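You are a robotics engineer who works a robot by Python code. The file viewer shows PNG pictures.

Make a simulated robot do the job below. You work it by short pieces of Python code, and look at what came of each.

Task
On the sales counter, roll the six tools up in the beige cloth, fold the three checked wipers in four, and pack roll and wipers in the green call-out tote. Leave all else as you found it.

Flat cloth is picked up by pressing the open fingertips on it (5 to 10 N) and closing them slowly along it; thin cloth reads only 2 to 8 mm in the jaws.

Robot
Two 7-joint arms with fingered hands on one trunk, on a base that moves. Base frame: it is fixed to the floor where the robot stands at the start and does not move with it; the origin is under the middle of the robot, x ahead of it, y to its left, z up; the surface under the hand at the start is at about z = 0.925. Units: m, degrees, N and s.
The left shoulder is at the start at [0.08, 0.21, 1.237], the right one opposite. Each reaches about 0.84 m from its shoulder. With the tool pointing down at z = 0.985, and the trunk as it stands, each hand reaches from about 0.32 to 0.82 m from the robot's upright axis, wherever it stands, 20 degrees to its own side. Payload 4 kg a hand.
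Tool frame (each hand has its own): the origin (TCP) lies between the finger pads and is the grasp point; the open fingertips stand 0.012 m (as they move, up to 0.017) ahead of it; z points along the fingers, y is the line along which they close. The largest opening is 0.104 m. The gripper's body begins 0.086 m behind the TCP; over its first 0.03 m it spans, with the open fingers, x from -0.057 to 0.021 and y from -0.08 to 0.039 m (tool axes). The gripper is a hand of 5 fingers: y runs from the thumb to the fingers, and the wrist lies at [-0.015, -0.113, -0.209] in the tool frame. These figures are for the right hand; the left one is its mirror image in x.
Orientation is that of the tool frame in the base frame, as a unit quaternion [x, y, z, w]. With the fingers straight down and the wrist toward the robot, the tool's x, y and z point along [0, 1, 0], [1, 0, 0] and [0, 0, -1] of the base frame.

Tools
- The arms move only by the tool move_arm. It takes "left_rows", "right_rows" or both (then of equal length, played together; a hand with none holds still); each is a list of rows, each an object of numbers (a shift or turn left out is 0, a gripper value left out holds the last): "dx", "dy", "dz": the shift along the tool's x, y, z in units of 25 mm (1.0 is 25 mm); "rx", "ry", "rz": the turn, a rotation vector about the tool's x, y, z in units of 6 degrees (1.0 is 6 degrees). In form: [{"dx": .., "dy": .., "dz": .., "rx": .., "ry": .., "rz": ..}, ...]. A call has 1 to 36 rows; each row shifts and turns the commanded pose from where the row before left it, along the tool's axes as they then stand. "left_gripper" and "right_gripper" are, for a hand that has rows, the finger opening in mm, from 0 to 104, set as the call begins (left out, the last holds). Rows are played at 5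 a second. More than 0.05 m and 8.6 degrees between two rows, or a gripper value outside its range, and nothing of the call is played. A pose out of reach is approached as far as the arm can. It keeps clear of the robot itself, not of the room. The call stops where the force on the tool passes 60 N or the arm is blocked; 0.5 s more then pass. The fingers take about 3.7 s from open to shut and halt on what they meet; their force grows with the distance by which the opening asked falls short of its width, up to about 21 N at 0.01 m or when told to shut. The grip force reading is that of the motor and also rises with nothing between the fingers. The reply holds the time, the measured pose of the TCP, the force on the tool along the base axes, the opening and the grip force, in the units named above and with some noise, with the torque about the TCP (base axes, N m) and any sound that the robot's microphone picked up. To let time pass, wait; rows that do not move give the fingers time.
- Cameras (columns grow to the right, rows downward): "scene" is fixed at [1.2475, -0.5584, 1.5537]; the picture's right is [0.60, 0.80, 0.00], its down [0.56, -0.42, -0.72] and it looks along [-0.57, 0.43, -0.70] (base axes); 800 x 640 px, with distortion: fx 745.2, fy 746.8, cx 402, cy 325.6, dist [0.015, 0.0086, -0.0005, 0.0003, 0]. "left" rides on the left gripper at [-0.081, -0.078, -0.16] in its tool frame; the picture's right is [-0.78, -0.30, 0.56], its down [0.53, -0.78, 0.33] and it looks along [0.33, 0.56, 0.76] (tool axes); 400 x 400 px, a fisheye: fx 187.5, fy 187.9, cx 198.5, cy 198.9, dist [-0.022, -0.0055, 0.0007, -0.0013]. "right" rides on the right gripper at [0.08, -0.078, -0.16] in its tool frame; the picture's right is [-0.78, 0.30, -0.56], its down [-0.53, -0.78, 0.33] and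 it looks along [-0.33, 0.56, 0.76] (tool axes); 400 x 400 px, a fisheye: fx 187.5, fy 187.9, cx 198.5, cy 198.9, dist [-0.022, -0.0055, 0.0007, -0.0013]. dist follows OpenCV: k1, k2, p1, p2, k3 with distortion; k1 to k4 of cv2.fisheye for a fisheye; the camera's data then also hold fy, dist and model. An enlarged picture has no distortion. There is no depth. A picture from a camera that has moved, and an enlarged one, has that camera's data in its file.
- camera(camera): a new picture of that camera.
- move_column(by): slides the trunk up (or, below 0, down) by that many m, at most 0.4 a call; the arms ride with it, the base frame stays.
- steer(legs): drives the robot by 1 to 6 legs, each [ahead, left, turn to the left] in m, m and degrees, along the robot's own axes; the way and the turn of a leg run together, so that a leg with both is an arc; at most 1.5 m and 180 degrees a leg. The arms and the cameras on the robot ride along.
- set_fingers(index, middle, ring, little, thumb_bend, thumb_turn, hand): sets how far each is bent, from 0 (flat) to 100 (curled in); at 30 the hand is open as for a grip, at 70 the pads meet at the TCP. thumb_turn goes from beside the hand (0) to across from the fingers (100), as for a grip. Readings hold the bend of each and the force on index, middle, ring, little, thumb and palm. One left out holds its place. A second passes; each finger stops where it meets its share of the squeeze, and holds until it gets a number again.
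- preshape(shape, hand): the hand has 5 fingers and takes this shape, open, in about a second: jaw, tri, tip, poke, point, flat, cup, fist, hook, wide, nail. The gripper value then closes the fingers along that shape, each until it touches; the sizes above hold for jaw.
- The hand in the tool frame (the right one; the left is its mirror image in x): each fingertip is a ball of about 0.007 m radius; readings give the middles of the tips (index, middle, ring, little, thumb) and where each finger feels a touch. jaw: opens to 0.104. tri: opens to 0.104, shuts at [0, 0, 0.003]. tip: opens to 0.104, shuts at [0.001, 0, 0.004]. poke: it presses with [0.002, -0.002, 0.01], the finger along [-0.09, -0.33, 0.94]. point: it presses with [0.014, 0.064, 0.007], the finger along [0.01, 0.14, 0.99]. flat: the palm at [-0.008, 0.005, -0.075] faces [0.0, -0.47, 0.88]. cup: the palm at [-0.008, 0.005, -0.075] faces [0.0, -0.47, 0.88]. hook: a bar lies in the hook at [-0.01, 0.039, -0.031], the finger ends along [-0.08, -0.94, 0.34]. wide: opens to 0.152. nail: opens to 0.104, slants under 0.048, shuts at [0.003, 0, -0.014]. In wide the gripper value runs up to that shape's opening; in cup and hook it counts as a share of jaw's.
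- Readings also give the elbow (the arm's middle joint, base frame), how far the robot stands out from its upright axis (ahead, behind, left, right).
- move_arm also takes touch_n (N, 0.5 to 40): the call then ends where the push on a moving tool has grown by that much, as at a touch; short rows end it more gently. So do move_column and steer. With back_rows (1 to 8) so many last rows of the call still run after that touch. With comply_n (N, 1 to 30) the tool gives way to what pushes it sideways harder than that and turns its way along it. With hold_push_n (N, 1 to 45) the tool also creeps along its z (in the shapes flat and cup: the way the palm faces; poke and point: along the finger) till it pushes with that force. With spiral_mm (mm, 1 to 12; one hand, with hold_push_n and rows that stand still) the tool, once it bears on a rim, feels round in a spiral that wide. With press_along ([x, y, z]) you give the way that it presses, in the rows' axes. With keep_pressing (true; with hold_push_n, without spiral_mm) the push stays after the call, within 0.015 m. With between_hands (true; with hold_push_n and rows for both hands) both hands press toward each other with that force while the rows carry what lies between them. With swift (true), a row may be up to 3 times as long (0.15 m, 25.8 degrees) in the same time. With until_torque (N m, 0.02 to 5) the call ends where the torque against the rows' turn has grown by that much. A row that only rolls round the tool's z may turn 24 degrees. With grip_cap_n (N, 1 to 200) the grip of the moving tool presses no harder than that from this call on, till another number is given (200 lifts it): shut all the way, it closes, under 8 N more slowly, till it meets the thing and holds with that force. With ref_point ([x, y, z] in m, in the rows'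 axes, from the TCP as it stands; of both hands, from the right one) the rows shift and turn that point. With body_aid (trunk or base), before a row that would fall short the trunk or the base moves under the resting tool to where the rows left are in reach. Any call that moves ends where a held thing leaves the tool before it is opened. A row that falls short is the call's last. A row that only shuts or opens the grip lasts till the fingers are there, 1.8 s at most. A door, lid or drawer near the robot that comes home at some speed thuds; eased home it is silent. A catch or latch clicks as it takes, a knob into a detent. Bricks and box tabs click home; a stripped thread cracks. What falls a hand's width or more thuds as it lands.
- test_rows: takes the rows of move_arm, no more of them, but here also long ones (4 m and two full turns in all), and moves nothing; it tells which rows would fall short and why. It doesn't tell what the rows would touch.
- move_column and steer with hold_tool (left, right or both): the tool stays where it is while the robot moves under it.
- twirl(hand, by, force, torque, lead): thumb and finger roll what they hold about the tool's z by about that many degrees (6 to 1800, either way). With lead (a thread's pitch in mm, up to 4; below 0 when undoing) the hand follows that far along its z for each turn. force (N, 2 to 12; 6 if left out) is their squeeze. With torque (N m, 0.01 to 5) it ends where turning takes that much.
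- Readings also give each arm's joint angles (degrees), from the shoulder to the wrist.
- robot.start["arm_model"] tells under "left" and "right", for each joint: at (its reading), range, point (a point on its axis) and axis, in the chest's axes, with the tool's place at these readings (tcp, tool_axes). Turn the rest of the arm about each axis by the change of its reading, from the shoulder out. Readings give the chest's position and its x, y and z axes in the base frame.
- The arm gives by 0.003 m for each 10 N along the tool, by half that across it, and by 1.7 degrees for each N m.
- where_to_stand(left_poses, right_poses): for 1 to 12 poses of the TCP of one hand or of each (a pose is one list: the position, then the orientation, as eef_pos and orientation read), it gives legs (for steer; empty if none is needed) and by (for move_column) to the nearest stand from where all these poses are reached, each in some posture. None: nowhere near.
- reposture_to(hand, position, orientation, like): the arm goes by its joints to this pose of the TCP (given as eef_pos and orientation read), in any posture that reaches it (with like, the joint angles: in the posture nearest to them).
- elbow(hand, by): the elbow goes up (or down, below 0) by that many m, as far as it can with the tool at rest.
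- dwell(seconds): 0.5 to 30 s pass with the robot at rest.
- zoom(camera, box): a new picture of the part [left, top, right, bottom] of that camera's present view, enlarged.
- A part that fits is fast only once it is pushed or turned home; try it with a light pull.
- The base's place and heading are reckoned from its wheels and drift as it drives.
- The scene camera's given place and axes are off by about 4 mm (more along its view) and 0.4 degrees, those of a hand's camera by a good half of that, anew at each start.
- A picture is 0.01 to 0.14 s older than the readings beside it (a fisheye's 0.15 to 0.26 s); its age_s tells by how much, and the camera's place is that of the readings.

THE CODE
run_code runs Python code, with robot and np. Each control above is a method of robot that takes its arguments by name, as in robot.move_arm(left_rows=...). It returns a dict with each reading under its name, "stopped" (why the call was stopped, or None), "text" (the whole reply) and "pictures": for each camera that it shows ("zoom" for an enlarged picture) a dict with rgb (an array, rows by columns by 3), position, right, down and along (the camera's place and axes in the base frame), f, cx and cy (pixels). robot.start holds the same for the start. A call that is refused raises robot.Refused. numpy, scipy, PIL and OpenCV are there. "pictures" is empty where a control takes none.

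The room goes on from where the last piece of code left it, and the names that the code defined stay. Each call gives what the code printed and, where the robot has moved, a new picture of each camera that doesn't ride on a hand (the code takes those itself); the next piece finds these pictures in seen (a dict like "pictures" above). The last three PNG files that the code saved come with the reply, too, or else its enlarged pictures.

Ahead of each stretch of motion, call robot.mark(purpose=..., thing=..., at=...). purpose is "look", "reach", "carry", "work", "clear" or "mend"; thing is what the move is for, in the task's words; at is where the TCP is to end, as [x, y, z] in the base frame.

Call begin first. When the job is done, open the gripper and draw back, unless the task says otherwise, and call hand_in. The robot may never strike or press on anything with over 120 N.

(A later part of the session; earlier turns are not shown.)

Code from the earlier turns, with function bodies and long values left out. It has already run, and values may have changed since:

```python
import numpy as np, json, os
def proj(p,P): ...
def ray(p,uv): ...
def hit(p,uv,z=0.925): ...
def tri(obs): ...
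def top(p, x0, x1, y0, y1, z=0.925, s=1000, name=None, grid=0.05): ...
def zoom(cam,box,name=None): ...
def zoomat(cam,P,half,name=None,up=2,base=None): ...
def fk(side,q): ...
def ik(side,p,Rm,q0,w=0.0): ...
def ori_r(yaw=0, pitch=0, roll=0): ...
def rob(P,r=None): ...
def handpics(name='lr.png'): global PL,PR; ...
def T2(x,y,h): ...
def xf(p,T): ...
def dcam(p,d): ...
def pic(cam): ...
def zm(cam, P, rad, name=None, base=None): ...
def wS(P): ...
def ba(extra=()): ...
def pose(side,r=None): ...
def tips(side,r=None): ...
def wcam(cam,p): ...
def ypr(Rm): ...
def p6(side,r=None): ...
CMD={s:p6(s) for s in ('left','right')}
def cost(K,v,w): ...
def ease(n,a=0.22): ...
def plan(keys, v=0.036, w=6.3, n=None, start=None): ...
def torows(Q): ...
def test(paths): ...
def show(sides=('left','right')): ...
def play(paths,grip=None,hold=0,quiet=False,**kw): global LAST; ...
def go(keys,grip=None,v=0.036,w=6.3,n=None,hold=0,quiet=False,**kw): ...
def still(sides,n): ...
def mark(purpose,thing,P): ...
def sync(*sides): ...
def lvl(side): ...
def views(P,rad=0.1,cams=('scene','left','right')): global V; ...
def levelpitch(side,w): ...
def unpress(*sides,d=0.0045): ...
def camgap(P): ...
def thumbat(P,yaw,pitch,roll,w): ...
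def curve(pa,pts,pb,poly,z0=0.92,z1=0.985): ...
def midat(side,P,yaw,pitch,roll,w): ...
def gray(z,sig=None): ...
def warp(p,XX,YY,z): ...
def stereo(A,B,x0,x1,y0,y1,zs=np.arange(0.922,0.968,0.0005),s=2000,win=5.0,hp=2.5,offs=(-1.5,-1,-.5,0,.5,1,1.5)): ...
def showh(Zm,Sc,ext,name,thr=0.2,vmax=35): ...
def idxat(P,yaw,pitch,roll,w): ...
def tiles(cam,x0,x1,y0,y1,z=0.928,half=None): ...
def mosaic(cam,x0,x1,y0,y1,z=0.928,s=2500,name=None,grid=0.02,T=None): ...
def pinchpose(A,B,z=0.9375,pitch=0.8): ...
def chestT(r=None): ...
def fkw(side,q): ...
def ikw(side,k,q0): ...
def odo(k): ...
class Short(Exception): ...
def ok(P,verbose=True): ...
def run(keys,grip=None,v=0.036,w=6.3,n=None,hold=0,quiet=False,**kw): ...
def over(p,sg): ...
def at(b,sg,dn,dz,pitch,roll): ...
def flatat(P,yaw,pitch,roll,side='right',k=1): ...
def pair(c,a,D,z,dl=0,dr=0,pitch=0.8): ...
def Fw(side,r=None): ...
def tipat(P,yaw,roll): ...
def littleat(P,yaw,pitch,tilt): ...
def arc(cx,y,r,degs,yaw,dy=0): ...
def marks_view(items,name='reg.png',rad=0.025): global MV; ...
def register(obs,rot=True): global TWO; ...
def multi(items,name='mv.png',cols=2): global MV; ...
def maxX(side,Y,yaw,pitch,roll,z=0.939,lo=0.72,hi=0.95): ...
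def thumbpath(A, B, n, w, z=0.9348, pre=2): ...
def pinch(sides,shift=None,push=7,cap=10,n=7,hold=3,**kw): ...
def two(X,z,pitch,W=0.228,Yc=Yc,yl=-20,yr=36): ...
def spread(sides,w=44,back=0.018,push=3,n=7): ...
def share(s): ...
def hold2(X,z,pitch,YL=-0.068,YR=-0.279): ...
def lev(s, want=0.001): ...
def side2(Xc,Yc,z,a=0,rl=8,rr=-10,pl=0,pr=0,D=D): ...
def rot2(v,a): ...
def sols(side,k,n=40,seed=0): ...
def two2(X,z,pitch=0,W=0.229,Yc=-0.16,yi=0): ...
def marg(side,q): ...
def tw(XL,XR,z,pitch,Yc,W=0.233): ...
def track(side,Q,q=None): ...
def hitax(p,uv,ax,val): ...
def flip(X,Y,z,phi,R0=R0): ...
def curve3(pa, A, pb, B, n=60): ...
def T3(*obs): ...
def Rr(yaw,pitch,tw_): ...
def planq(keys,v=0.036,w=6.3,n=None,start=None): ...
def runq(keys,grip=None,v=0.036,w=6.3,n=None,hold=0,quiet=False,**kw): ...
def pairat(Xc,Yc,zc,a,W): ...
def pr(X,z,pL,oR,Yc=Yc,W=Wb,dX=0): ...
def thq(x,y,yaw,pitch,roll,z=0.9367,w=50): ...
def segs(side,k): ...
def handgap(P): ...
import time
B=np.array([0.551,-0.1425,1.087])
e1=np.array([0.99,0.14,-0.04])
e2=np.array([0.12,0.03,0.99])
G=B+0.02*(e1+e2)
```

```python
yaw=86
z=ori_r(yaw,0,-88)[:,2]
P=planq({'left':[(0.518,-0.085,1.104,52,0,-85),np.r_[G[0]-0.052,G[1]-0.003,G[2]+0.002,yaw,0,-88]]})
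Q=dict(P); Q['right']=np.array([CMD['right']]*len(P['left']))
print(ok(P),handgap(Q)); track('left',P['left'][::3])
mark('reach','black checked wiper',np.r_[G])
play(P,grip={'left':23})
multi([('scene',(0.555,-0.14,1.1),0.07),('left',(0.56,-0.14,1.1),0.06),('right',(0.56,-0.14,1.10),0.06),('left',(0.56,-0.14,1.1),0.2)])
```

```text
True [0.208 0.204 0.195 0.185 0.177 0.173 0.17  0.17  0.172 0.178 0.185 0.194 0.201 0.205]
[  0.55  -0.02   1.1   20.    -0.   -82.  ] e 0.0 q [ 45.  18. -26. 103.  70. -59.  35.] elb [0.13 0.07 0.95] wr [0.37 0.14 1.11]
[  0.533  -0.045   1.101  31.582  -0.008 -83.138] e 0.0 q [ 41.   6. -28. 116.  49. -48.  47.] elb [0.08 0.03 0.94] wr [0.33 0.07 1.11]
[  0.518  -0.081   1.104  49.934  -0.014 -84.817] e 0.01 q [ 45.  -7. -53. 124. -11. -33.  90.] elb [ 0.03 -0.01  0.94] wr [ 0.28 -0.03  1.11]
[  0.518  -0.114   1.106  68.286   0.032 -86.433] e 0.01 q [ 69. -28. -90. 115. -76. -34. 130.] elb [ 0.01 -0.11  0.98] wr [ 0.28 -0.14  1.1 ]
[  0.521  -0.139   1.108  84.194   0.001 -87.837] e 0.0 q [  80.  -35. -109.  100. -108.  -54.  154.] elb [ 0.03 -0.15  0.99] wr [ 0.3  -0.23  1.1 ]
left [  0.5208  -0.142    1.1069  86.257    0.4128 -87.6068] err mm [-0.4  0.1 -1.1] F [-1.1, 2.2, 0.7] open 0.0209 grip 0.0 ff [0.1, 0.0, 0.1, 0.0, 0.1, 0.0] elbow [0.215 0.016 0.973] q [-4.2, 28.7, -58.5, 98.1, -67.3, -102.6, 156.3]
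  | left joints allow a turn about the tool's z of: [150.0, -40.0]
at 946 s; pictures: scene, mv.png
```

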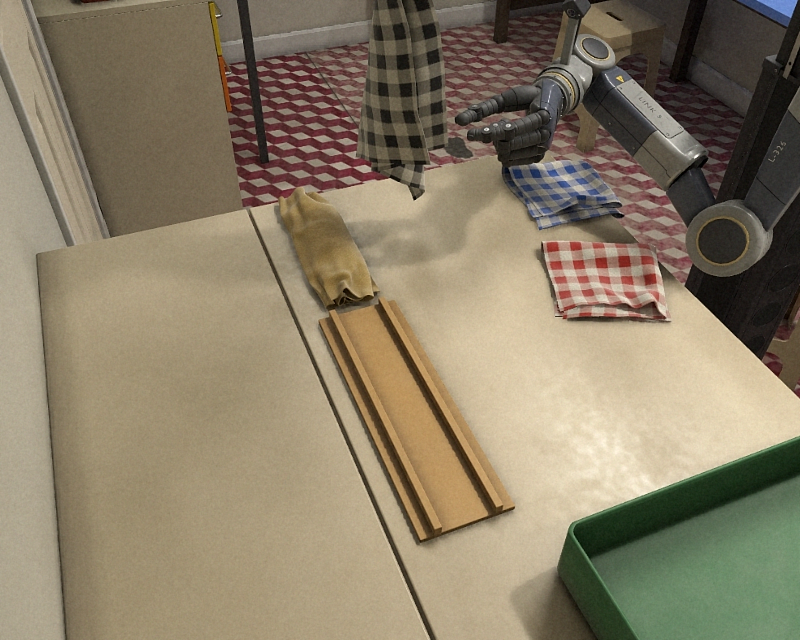

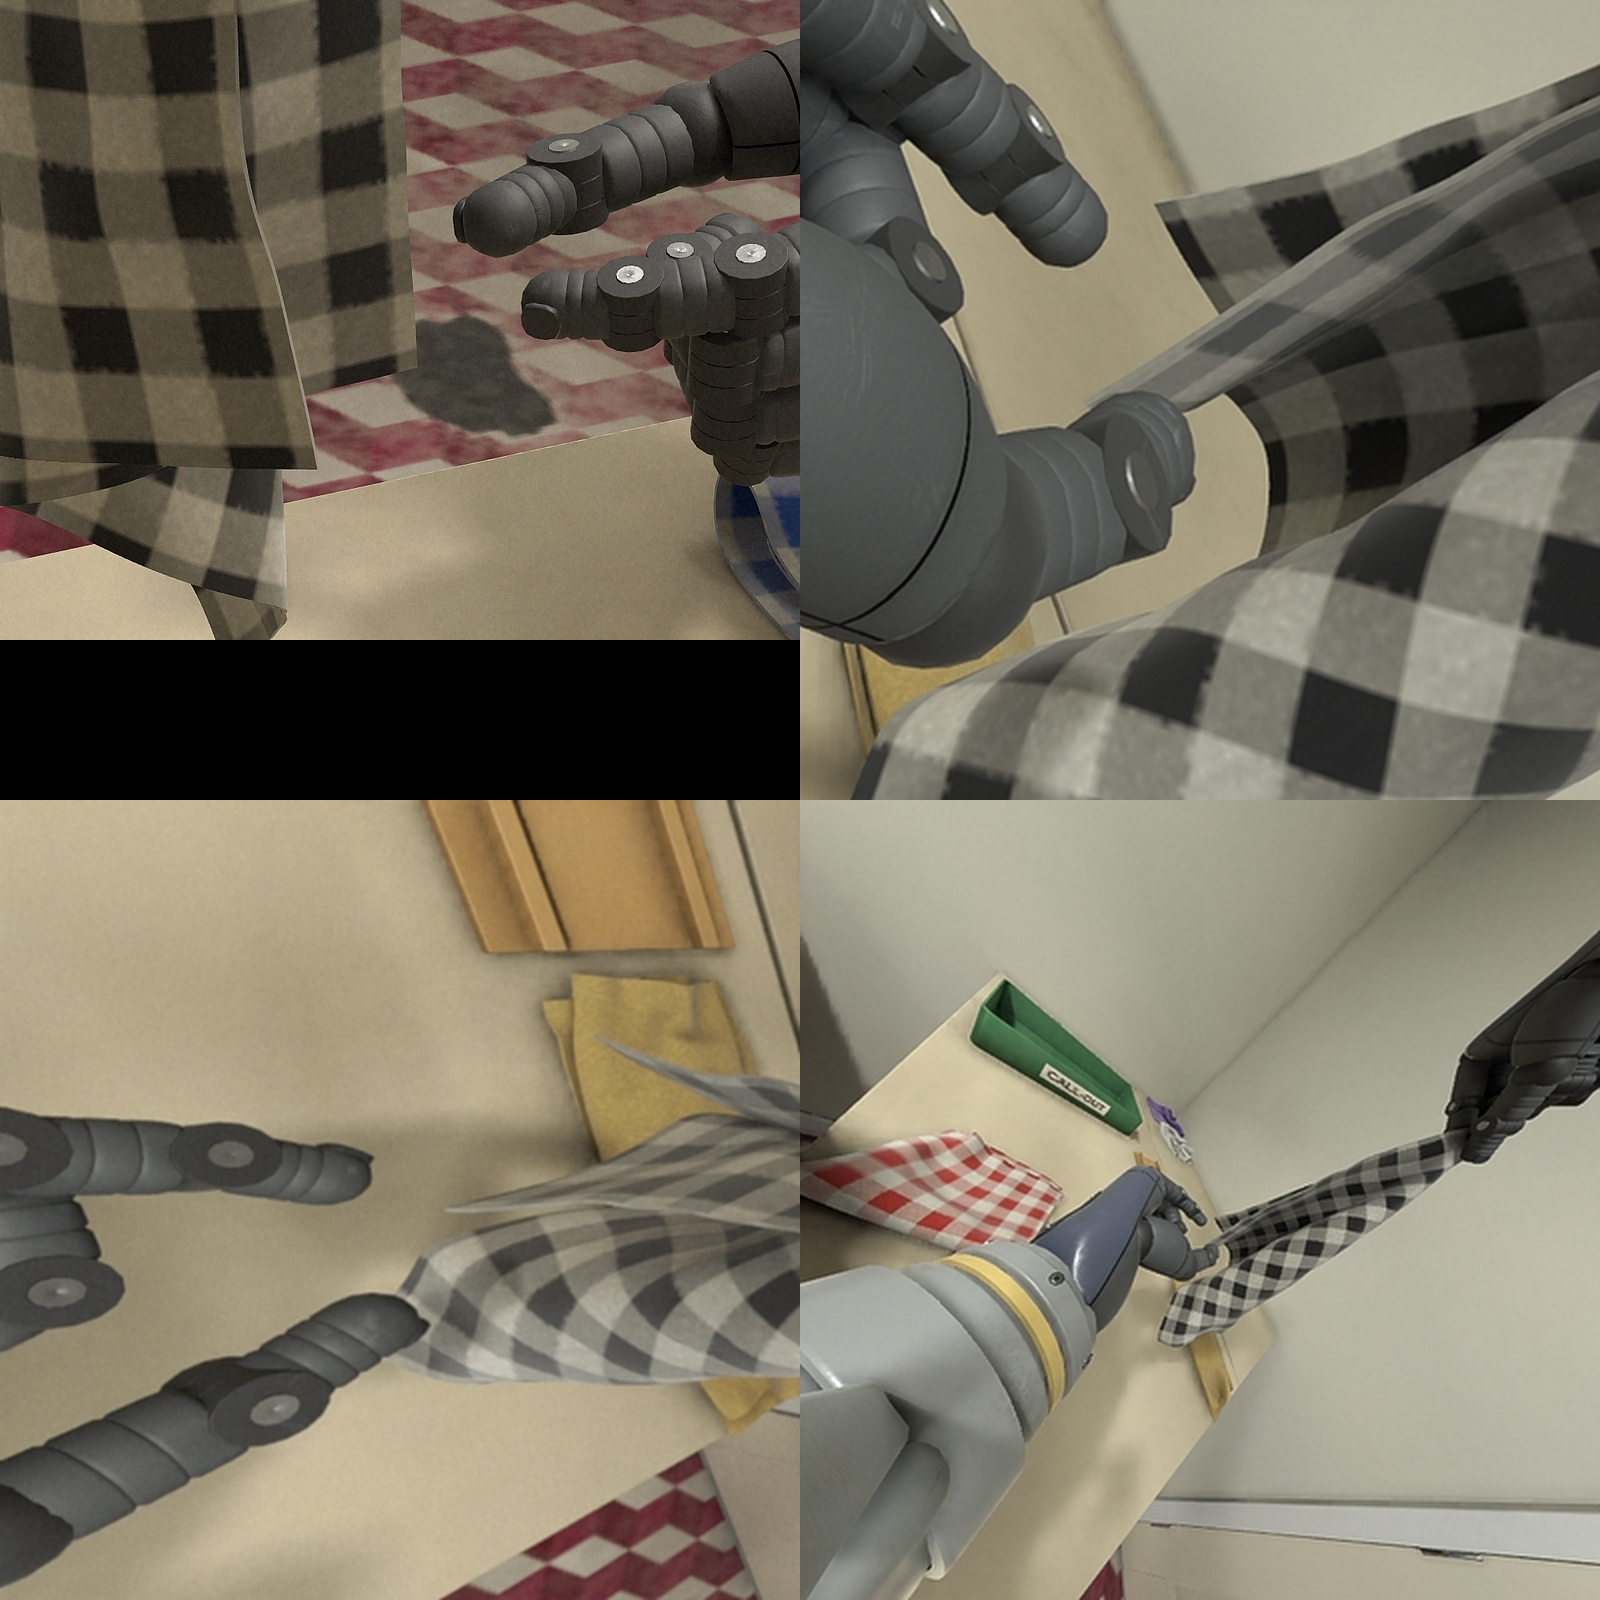

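```python
print('B',T3((417,367),(1087,402),(444,1210)))
print('idx',T3((556,300),(1062,220),(340,1175)))
print('thumb',T3((500,212),(1145,440),(388,1330)))
print(tips('left'))
```

```text
B (array([ 0.5494, -0.1415,  1.0866]), array([0.1, 0.1, 0. ]))
idx (array([ 0.5275, -0.123 ,  1.1075]), array([1. , 1.2, 1.6]))
thumb (array([ 0.523 , -0.1612,  1.1086]), array([0.9, 1.3, 2.1]))
[[ 0.5274 -0.1239  1.1083]
 [ 0.4731 -0.1427  1.1003]
 [ 0.4645 -0.1453  1.0848]
 [ 0.4573 -0.1449  1.074 ]
 [ 0.5229 -0.1615  1.1065]]
at 946 s; pictures: none, as the robot has not moved
```

```python
runq({'left':[(0.569,-0.139,1.107,86,0,-88)]},v=0.02,quiet=True)
mark('work','black checked wiper',CMD['left'])
LAST=robot.move_arm(left_rows=[{}],left_gripper=0,grip_cap_n=10); show(['left'])
if LAST['left_grip force']<8 if 'left_grip force' in LAST else False: pass
multi([('scene',(0.565,-0.14,1.1),0.07),('left',(0.57,-0.14,1.1),0.06),('right',(0.57,-0.14,1.10),0.06),('left',(0.57,-0.14,1.1),0.2)])
print([k for k in LAST.keys()])
```

```text
left [  0.5686  -0.1391   1.1058  86.1416   0.5233 -87.5878] err mm [-0.4 -0.1 -1.2] F [-2.5, 2.3, -0.7] open 0.0 grip 4.9 ff [0.0, 0.0, 0.1, 0.1, 0.0, 0.1] elbow [0.228 0.009 0.979] q [-6.1, 31.8, -51.0, 90.9, -64.5, -95.6, 158.1]
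  | left joints allow a turn about the tool's z of: [360.0, -230.0]
['stopped', 'text', 'time_s', 'left_eef_pos', 'left_orientation', 'left_contact_force', 'left_mean force', 'left_moment', 'left_opening', 'left_gripper_force', 'left_shape', 'left_bend', 'left_finger forces', 'left_fingertips', 'left_joint angles', 'left_elbow', 'right_eef_pos', 'right_orientation', 'right_contact_force', 'right_mean force', 'right_moment', 'right_opening', 'right_gripper_force', 'right_shape', 'right_bend', 'right_finger forces', 'right_fingertips', 'right_joint angles', 'right_elbow', "left joints allow a turn about the tool's z of", 'trunk travel left (down, up)', 'robot x, y, heading', 'stands out', 'chest position', 'chest axes', 'pictures']
at 949 s; pictures: scene, mv.png
```

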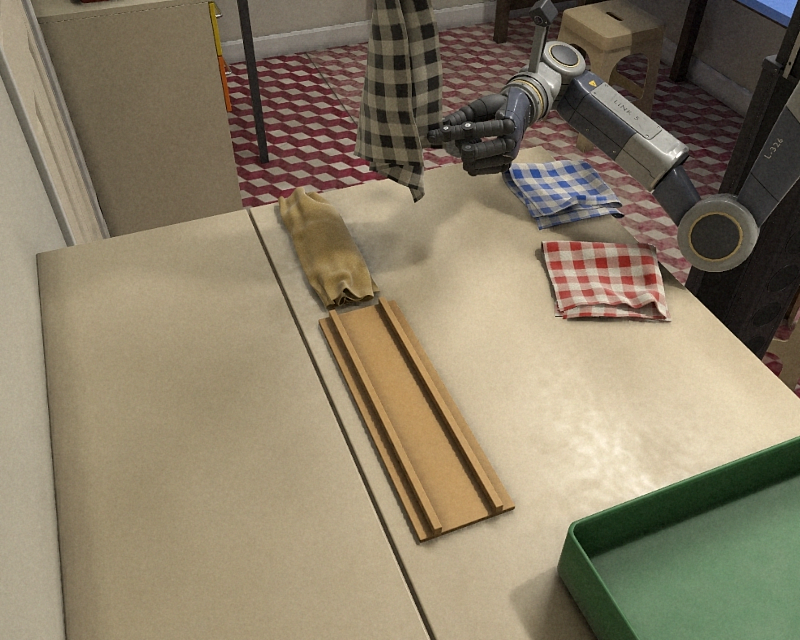

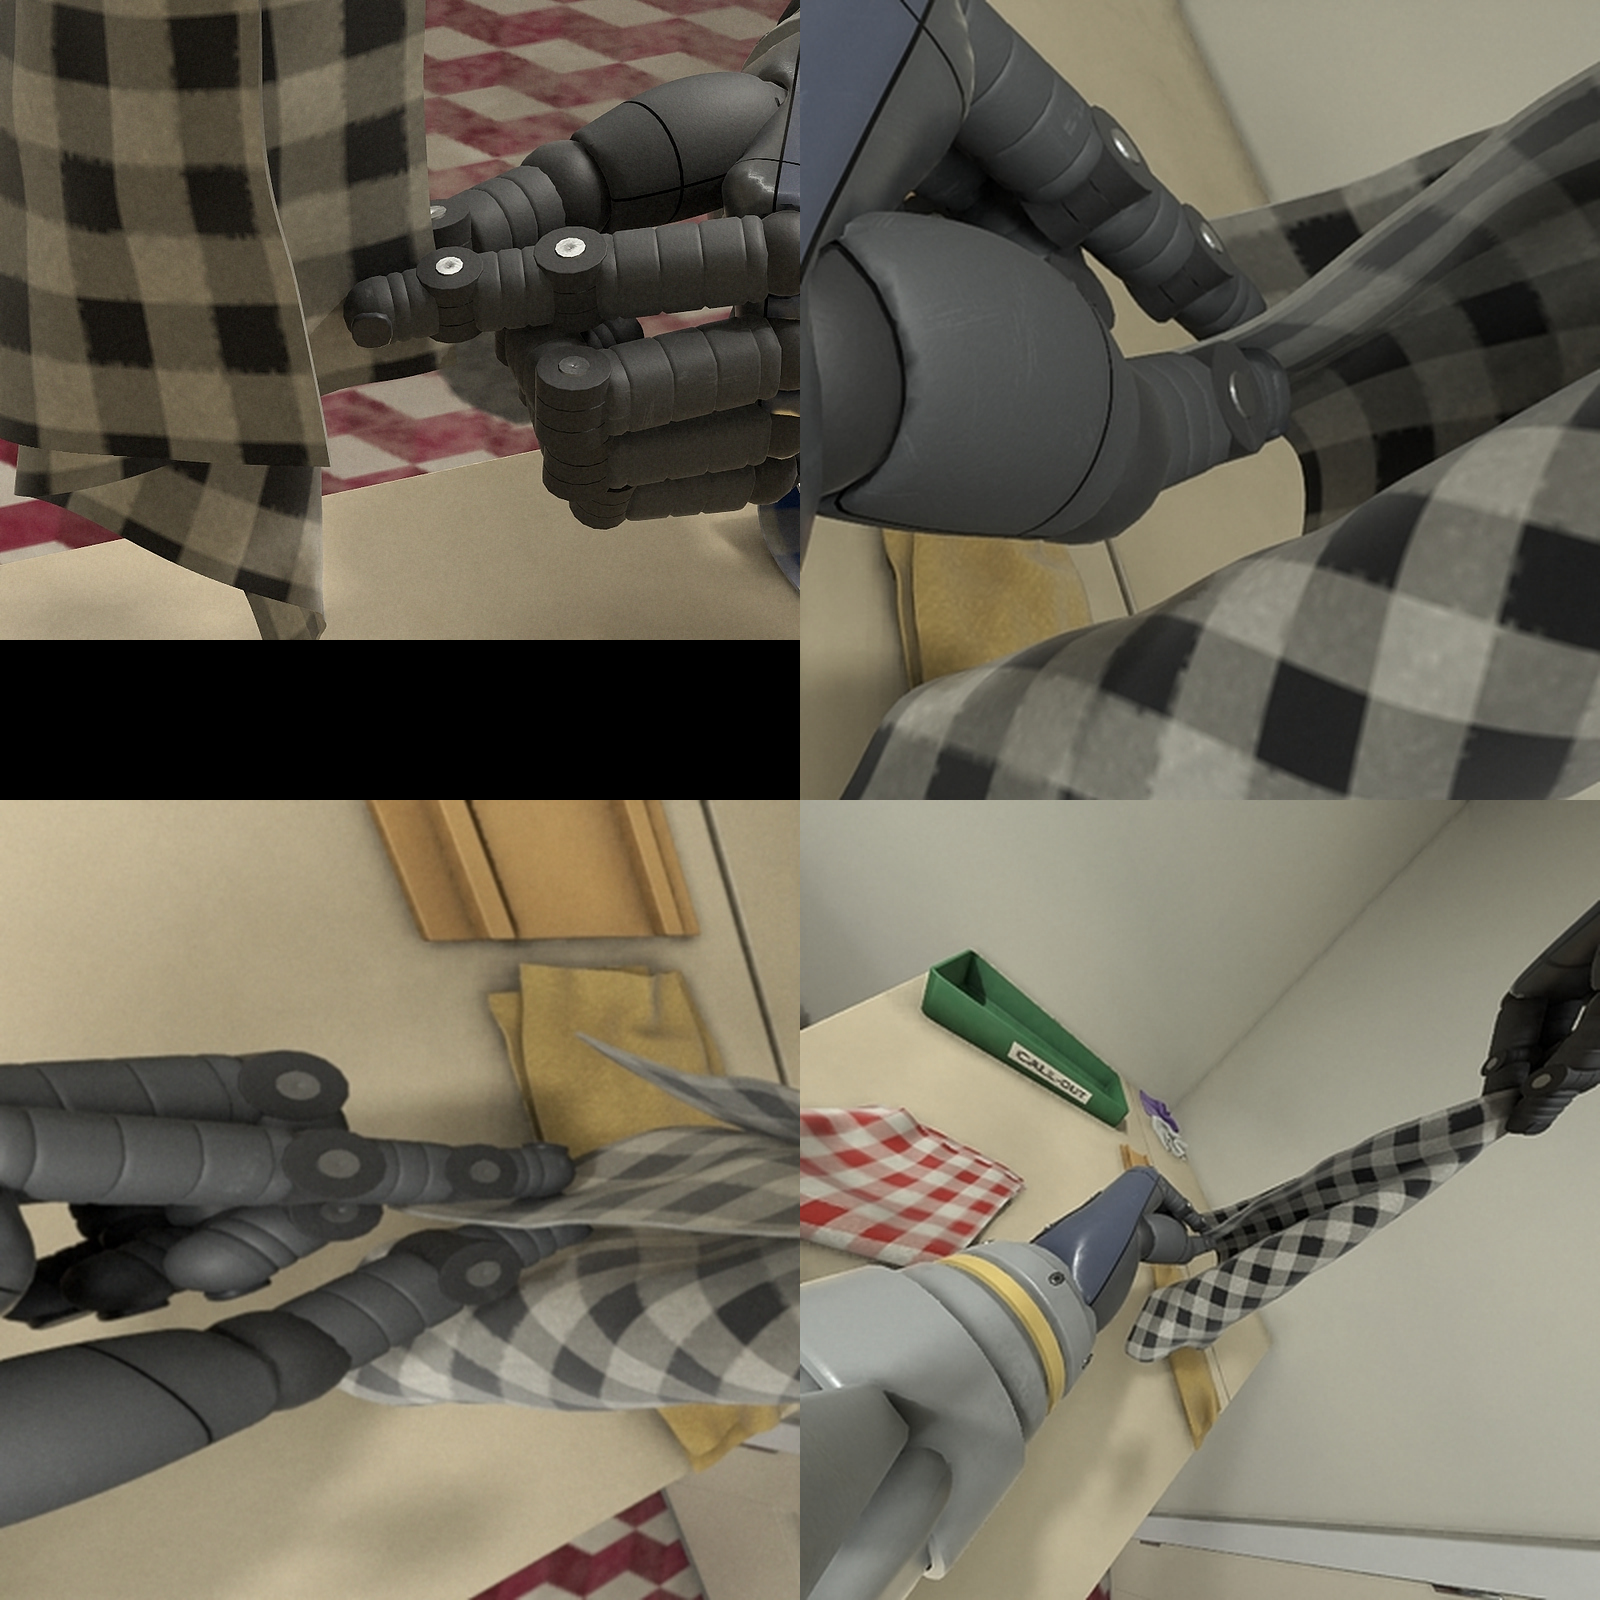

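```python
Yc=-0.231; Wk=0.232
l1,r1=pairat(0.595,-0.165,1.235,62,0.226); l2,r2=pairat(0.62,-0.19,1.245,36,0.226); l3,r3=pairat(0.645,-0.218,1.245,12,0.229)
lf,rf=tw(0.66,0.66,1.24,4,Yc,Wk)
keys={'left':[np.r_[l1,52,0,-72],np.r_[l2,22,2,-42],np.r_[l3,5,3,-14],lf],'right':[np.r_[r1,26,4,-38],np.r_[r2,14,4,-26],np.r_[r3,4,4,-9],rf]}
P=planq(keys); print(len(P['left']),ok(P)); print(handgap(P)); print(camgap(P))
print(np.round(np.linalg.norm(P['left'][:,:3]-P['right'][:,:3],axis=1),3))
```

```text
26 True
[0.192 0.187 0.179 0.166 0.151 0.135 0.12  0.108 0.098 0.091 0.084 0.078 0.072 0.066 0.061 0.056 0.051 0.046 0.042 0.038 0.034 0.031 0.027 0.025 0.023 0.022]
[0.241 0.236 0.228 0.216 0.2   0.184 0.169 0.157 0.147 0.14  0.133 0.127 0.121 0.115 0.11  0.105 0.1   0.095 0.091 0.087 0.083 0.08  0.076 0.074 0.072 0.071]
[0.233 0.232 0.231 0.23  0.228 0.227 0.226 0.226 0.226 0.226 0.226 0.226 0.226 0.225 0.226 0.226 0.226 0.226 0.226 0.227 0.228 0.23  0.23  0.231 0.232 0.232]
at 951 s; pictures: scene
```

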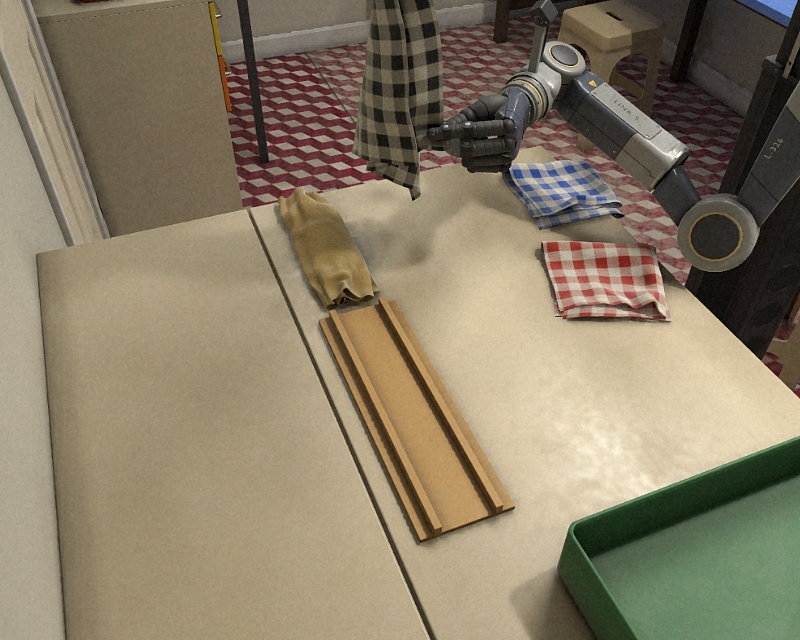

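```python
l1,r1=pairat(0.587,-0.165,1.235,62,0.221); l2,r2=pairat(0.615,-0.19,1.245,36,0.224); l3,r3=pairat(0.645,-0.218,1.245,12,0.229)
l1[0]-=0.023; r1[0]+=0.023; l2[0]-=0.014; r2[0]+=0.014
keys={'left':[np.r_[l1,52,0,-72],np.r_[l2,22,2,-42],np.r_[l3,5,3,-14],lf],'right':[np.r_[r1,26,4,-38],np.r_[r2,14,4,-26],np.r_[r3,4,4,-9],rf]}
P=planq(keys); assert ok(P); print(np.round(np.linalg.norm(P['left'][:,:3]-P['right'][:,:3],axis=1),3))
LAST=robot.dwell(seconds=0.5); print(LAST['left_gripper_force'],LAST['right_gripper_force'])
if LAST['left_gripper_force']>8:
    mark('work','black checked wiper',lf)
    play(P,hold=1); time.sleep(3.7)
    multi([('scene',(0.66,-0.23,1.12),0.2),('left',(0.66,-0.23,1.12),0.2),('right',(0.66,-0.23,1.12),0.2)])
```

```text
[0.233 0.232 0.232 0.23  0.229 0.228 0.227 0.226 0.226 0.226 0.225 0.225 0.225 0.225 0.225 0.226 0.226 0.226 0.226 0.227 0.228 0.23  0.231 0.231 0.232 0.232]
9.8 9.9
left [ 0.6602 -0.1165  1.2389 -0.0385  3.7469  0.5036] err mm [ 0.2 -1.5 -1.1] F [-0.6, 1.3, -0.6] open 0.0 grip 10.1 ff [0.1, 0.0, 0.1, 0.0, 0.1, 0.0] elbow [0.371 0.078 1.261] q [10.5, 96.1, -50.9, 58.4, 45.1, -94.1, 34.4]
right [ 0.6594 -0.3495  1.2392 -0.1595  3.6668  0.2653] err mm [-0.6 -2.5 -0.8] F [-0.3, 0.1, 1.5] open 0.0 grip 10.1 ff [0.0, 0.0, 0.0, 0.0, 0.0, 0.0] elbow [ 0.371 -0.473  1.21 ] q [10.0, 87.3, -29.1, 61.9, 27.7, -100.8, 20.1]
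  | left joints allow a turn about the tool's z of: [80.0, -70.0]
  | right joints allow a turn about the tool's z of: [80.0, -80.0]
at 958 s; pictures: scene, mv.png
```

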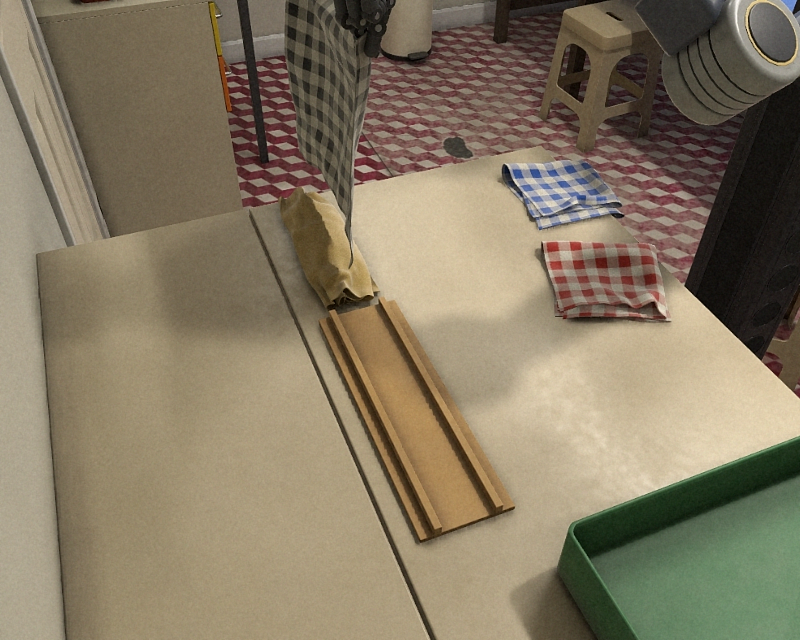

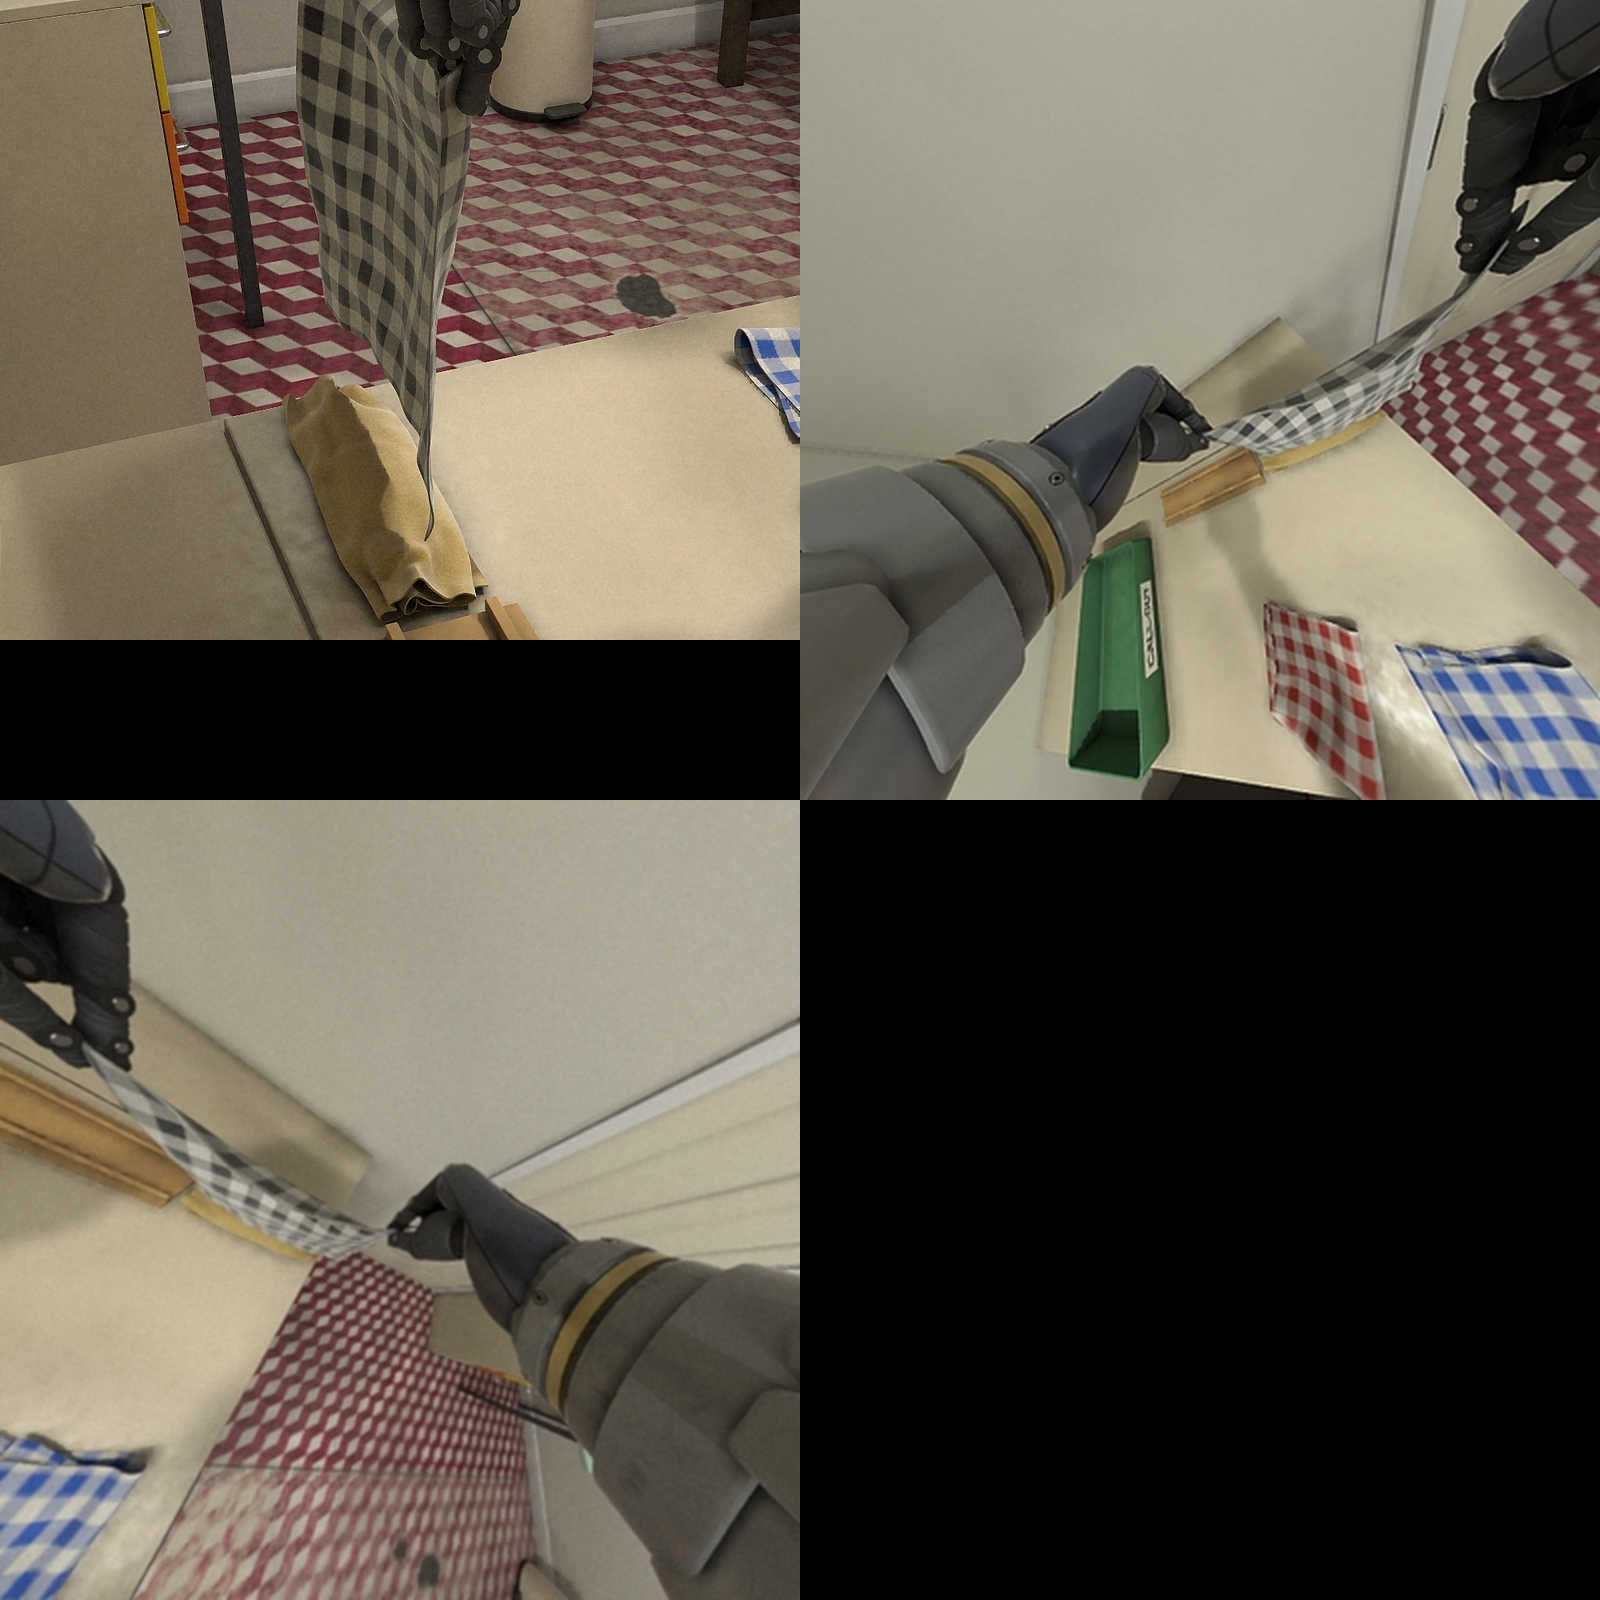

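```python
print(T3((427,540),(1258,456),(190,1187))); print(T3((340,325),(1415,385),(332,1258)))
Wk=0.235; Yc=-0.231
ks=[(0.715,1.228,4),(0.705,1.20,4),(0.655,1.182,6),(0.585,1.158,8),(0.50,1.09,6),(0.44,1.04,2)]
K=[tw(x,x,z,p,Yc,Wk) for x,z,p in ks]
P=planq({'left':[k[0] for k in K],'right':[k[1] for k in K]},v=0.025); print(len(P['left']),ok(P))
```

```text
(array([ 0.6913, -0.0921,  0.9762]), array([3.7, 1.7, 5.3]))
(array([ 0.6793, -0.366 ,  0.9718]), array([10.2, 15.9,  9.6]))
21 True
at 958 s; pictures: scene
```

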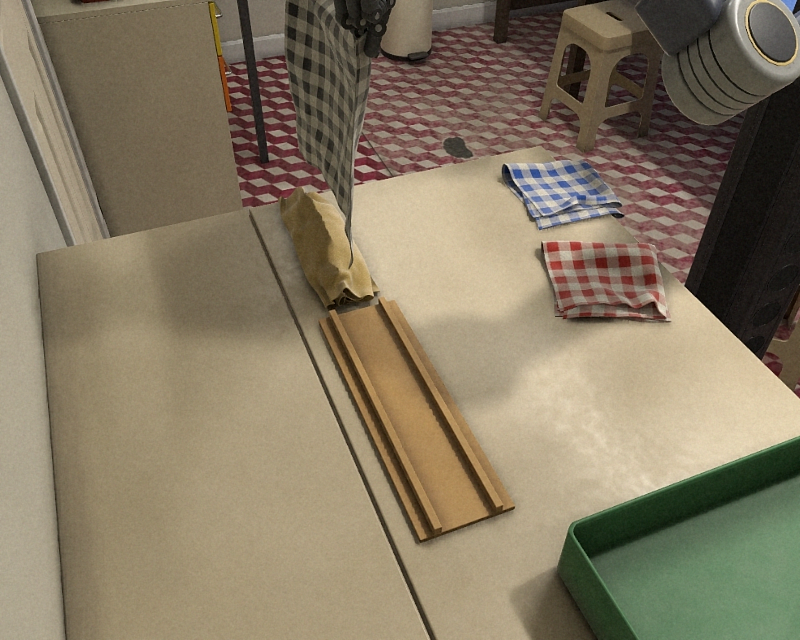

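```python
mark('work','black checked wiper',P['left'][-1])
play(P,hold=1); time.sleep(2)
multi([('scene',(0.54,-0.23,0.95),0.18),('left',(0.56,-0.2,0.93),0.18),('right',(0.56,-0.26,0.93),0.18)])
```

```text
left [ 0.4396 -0.1135  1.0393  0.1998  1.4473  0.4227] err mm [-0.4  0.  -0.7] F [1.5, 0.5, 0.0] open 0.0 grip 9.7 ff [0.0, 0.0, 0.0, 0.1, 0.1, 0.0] elbow [0.294 0.154 1.088] q [30.0, 60.7, -69.6, 120.6, 31.5, -108.4, 63.0]
right [ 0.4393 -0.3483  1.0396 -0.4964  1.9306  0.2673] err mm [-0.7  0.2 -0.4] F [0.4, -2.2, 0.8] open 0.0 grip 9.5 ff [0.0, 0.0, 0.0, 0.0, 0.0, 0.0] elbow [ 0.225 -0.504  0.996] q [27.6, 38.0, -45.2, 124.9, 14.7, -113.5, 31.1]
  | left joints allow a turn about the tool's z of: [230.0, -100.0]
  | right joints allow a turn about the tool's z of: [10.0, -230.0]
at 962 s; pictures: scene, mv.png
```

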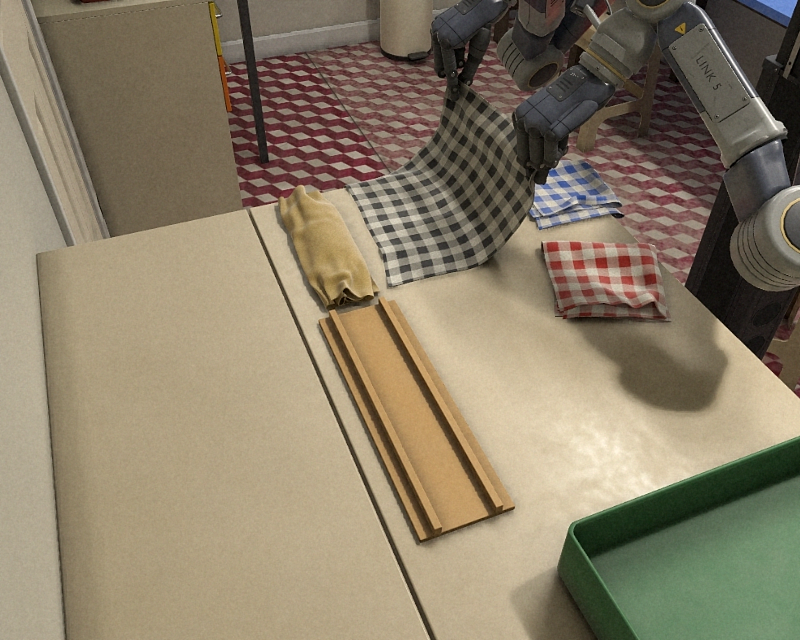

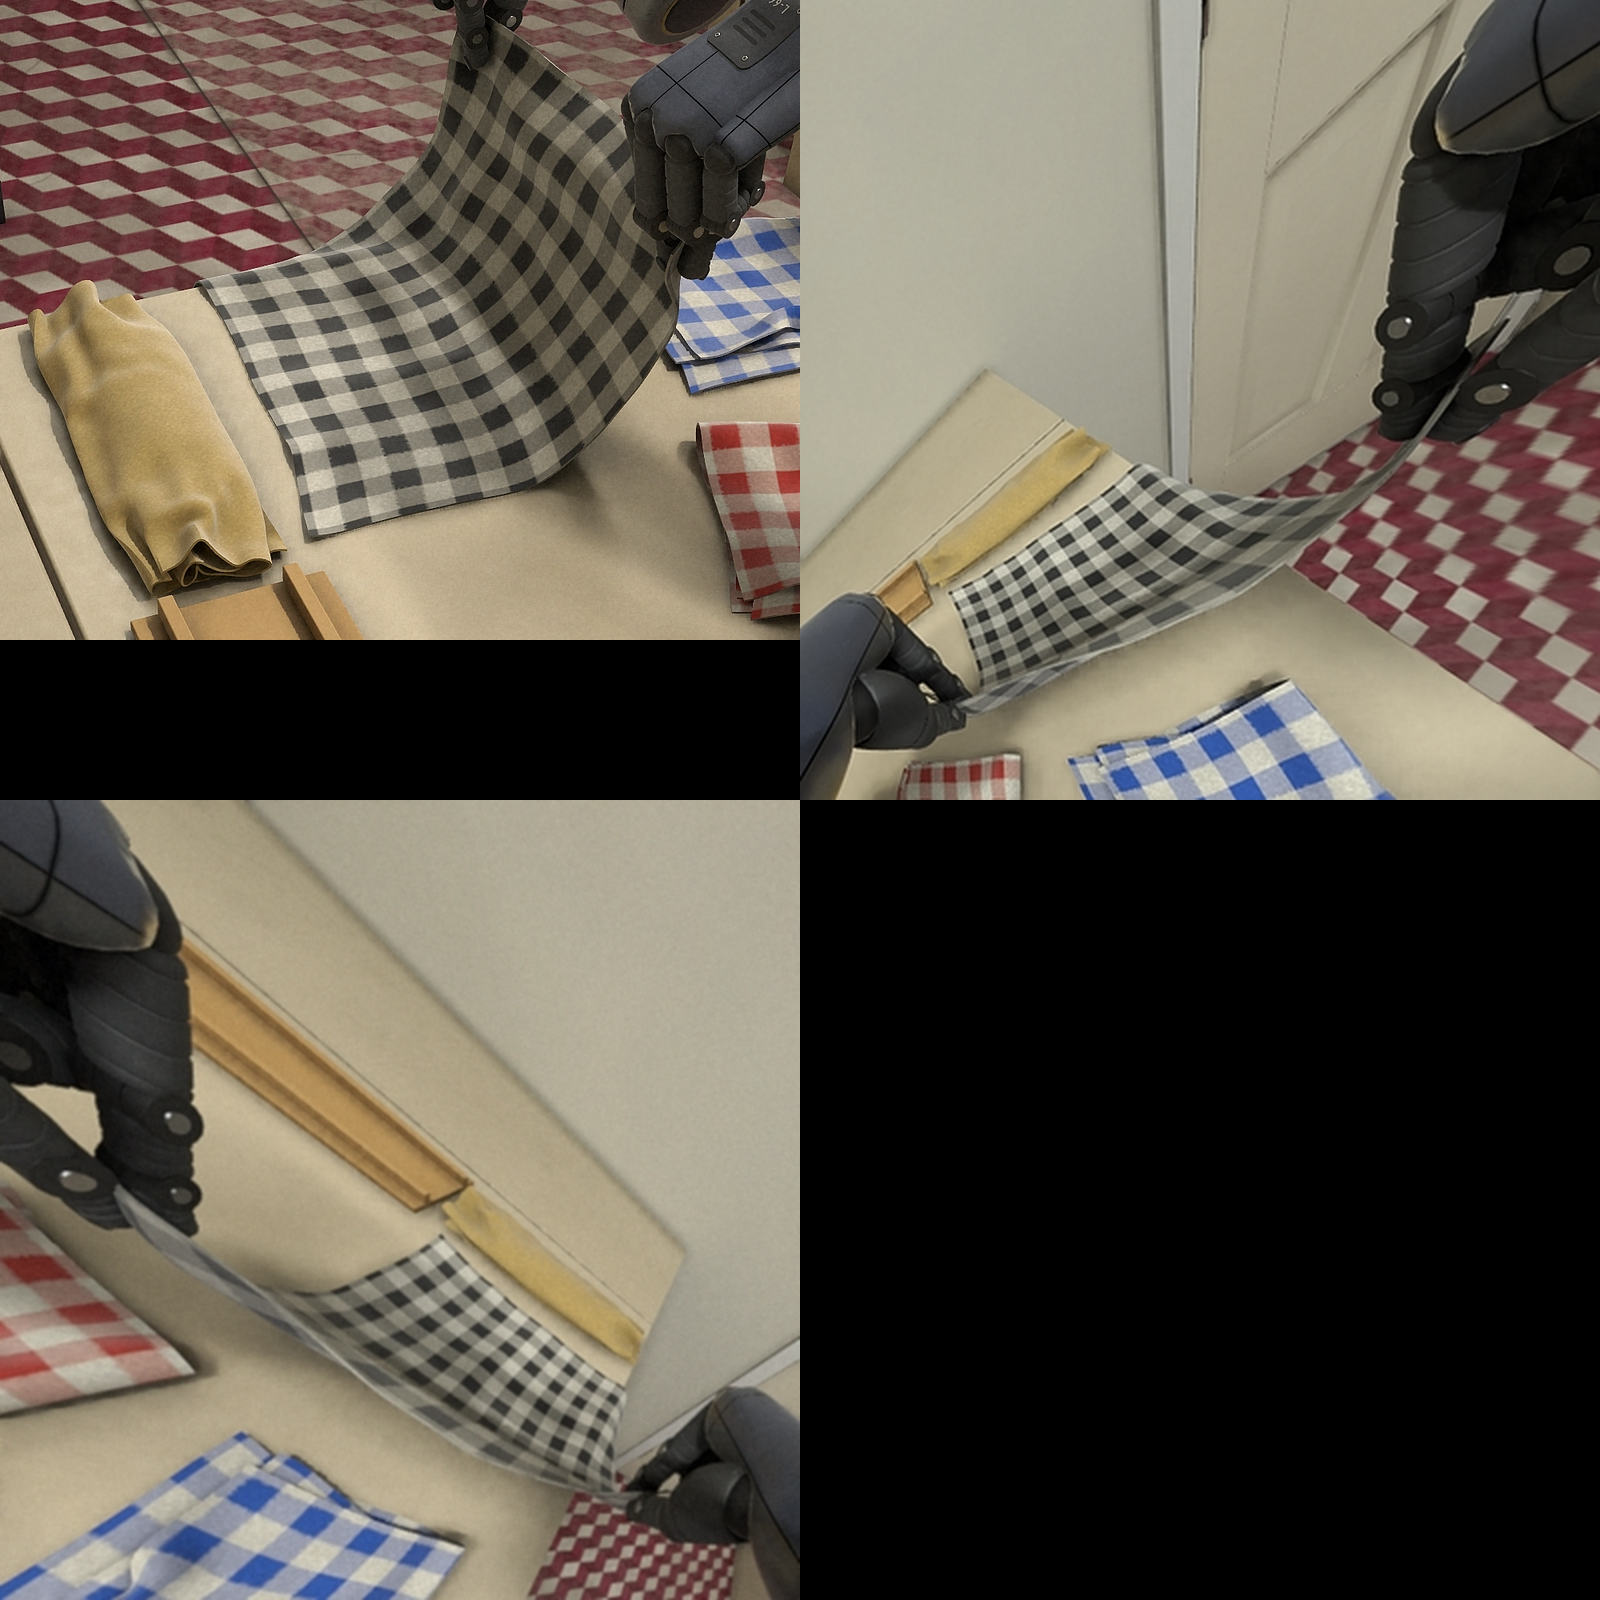

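```python
print(T3((306,541),(948,593),(442,1235)))
for uv in [(306,541),(285,440),(245,375),(200,285),(450,505),(540,487)]: print(np.round(hit(MV[0],uv,0.928),3))
print(np.round(hit(MV[1],(335,464),0.928),3),np.round(hit(MV[2],(626,585),0.928),3))
```

```text
(array([ 0.6447, -0.0968,  0.927 ]), array([0.4, 0.6, 0.3]))
[ 0.645 -0.096  0.928]
[ 0.627 -0.177  0.928]
[ 0.628 -0.24   0.928]
[ 0.623 -0.333  0.928]
[ 0.566 -0.096  0.928]
[ 0.517 -0.093  0.928]
[ 0.625 -0.336  0.928] [ 0.629 -0.337  0.928]
at 962 s; pictures: none, as the robot has not moved
```

```python
fL,fR=0.640,0.627
ks=[(0.134,1.038,-4),(0.082,1.013,-12),(0.046,0.975,-20),(0.024,0.948,-25)]
K=[tw(fL-d,fR-d,z,p,Yc,0.236) for d,z,p in ks]
P=planq({'left':[k[0] for k in K],'right':[k[1] for k in K]},v=0.022); print(len(P['left']),ok(P),camgap(P).min())
mark('work','black checked wiper',P['left'][-1])
play(P,hold=1); time.sleep(1)
multi([('scene',(0.56,-0.23,0.95),0.15),('left',(0.58,-0.2,0.93),0.14),('right',(0.58,-0.26,0.93),0.14)])
```

```text
13 True 0.074
left [  0.6152  -0.1115   0.9475   0.4202 -25.0999   0.4643] err mm [-0.8  1.5 -0.5] F [-1.7, 0.2, 0.2] open 0.0 grip 10.1 ff [0.0, 0.0, 0.1, 0.0, 0.1, 0.0] elbow [0.354 0.072 1.137] q [9.4, 71.5, -61.0, 48.1, 50.0, -87.5, 31.6]
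right [  0.6019  -0.349    0.9481  -0.1203 -24.9478   0.127 ] err mm [-1.1 -0.   0.1] F [2.8, 0.0, -0.8] open 0.0 grip 10.0 ff [0.0, 0.0, 0.0, 0.0, 0.0, 0.0] elbow [ 0.324 -0.472  1.08 ] q [11.3, 60.4, -37.1, 56.6, 29.2, -96.3, 19.8]
  | left joints allow a turn about the tool's z of: [60.0, -50.0]
  | right joints allow a turn about the tool's z of: [70.0, -70.0]
at 966 s; pictures: scene, mv.png
```

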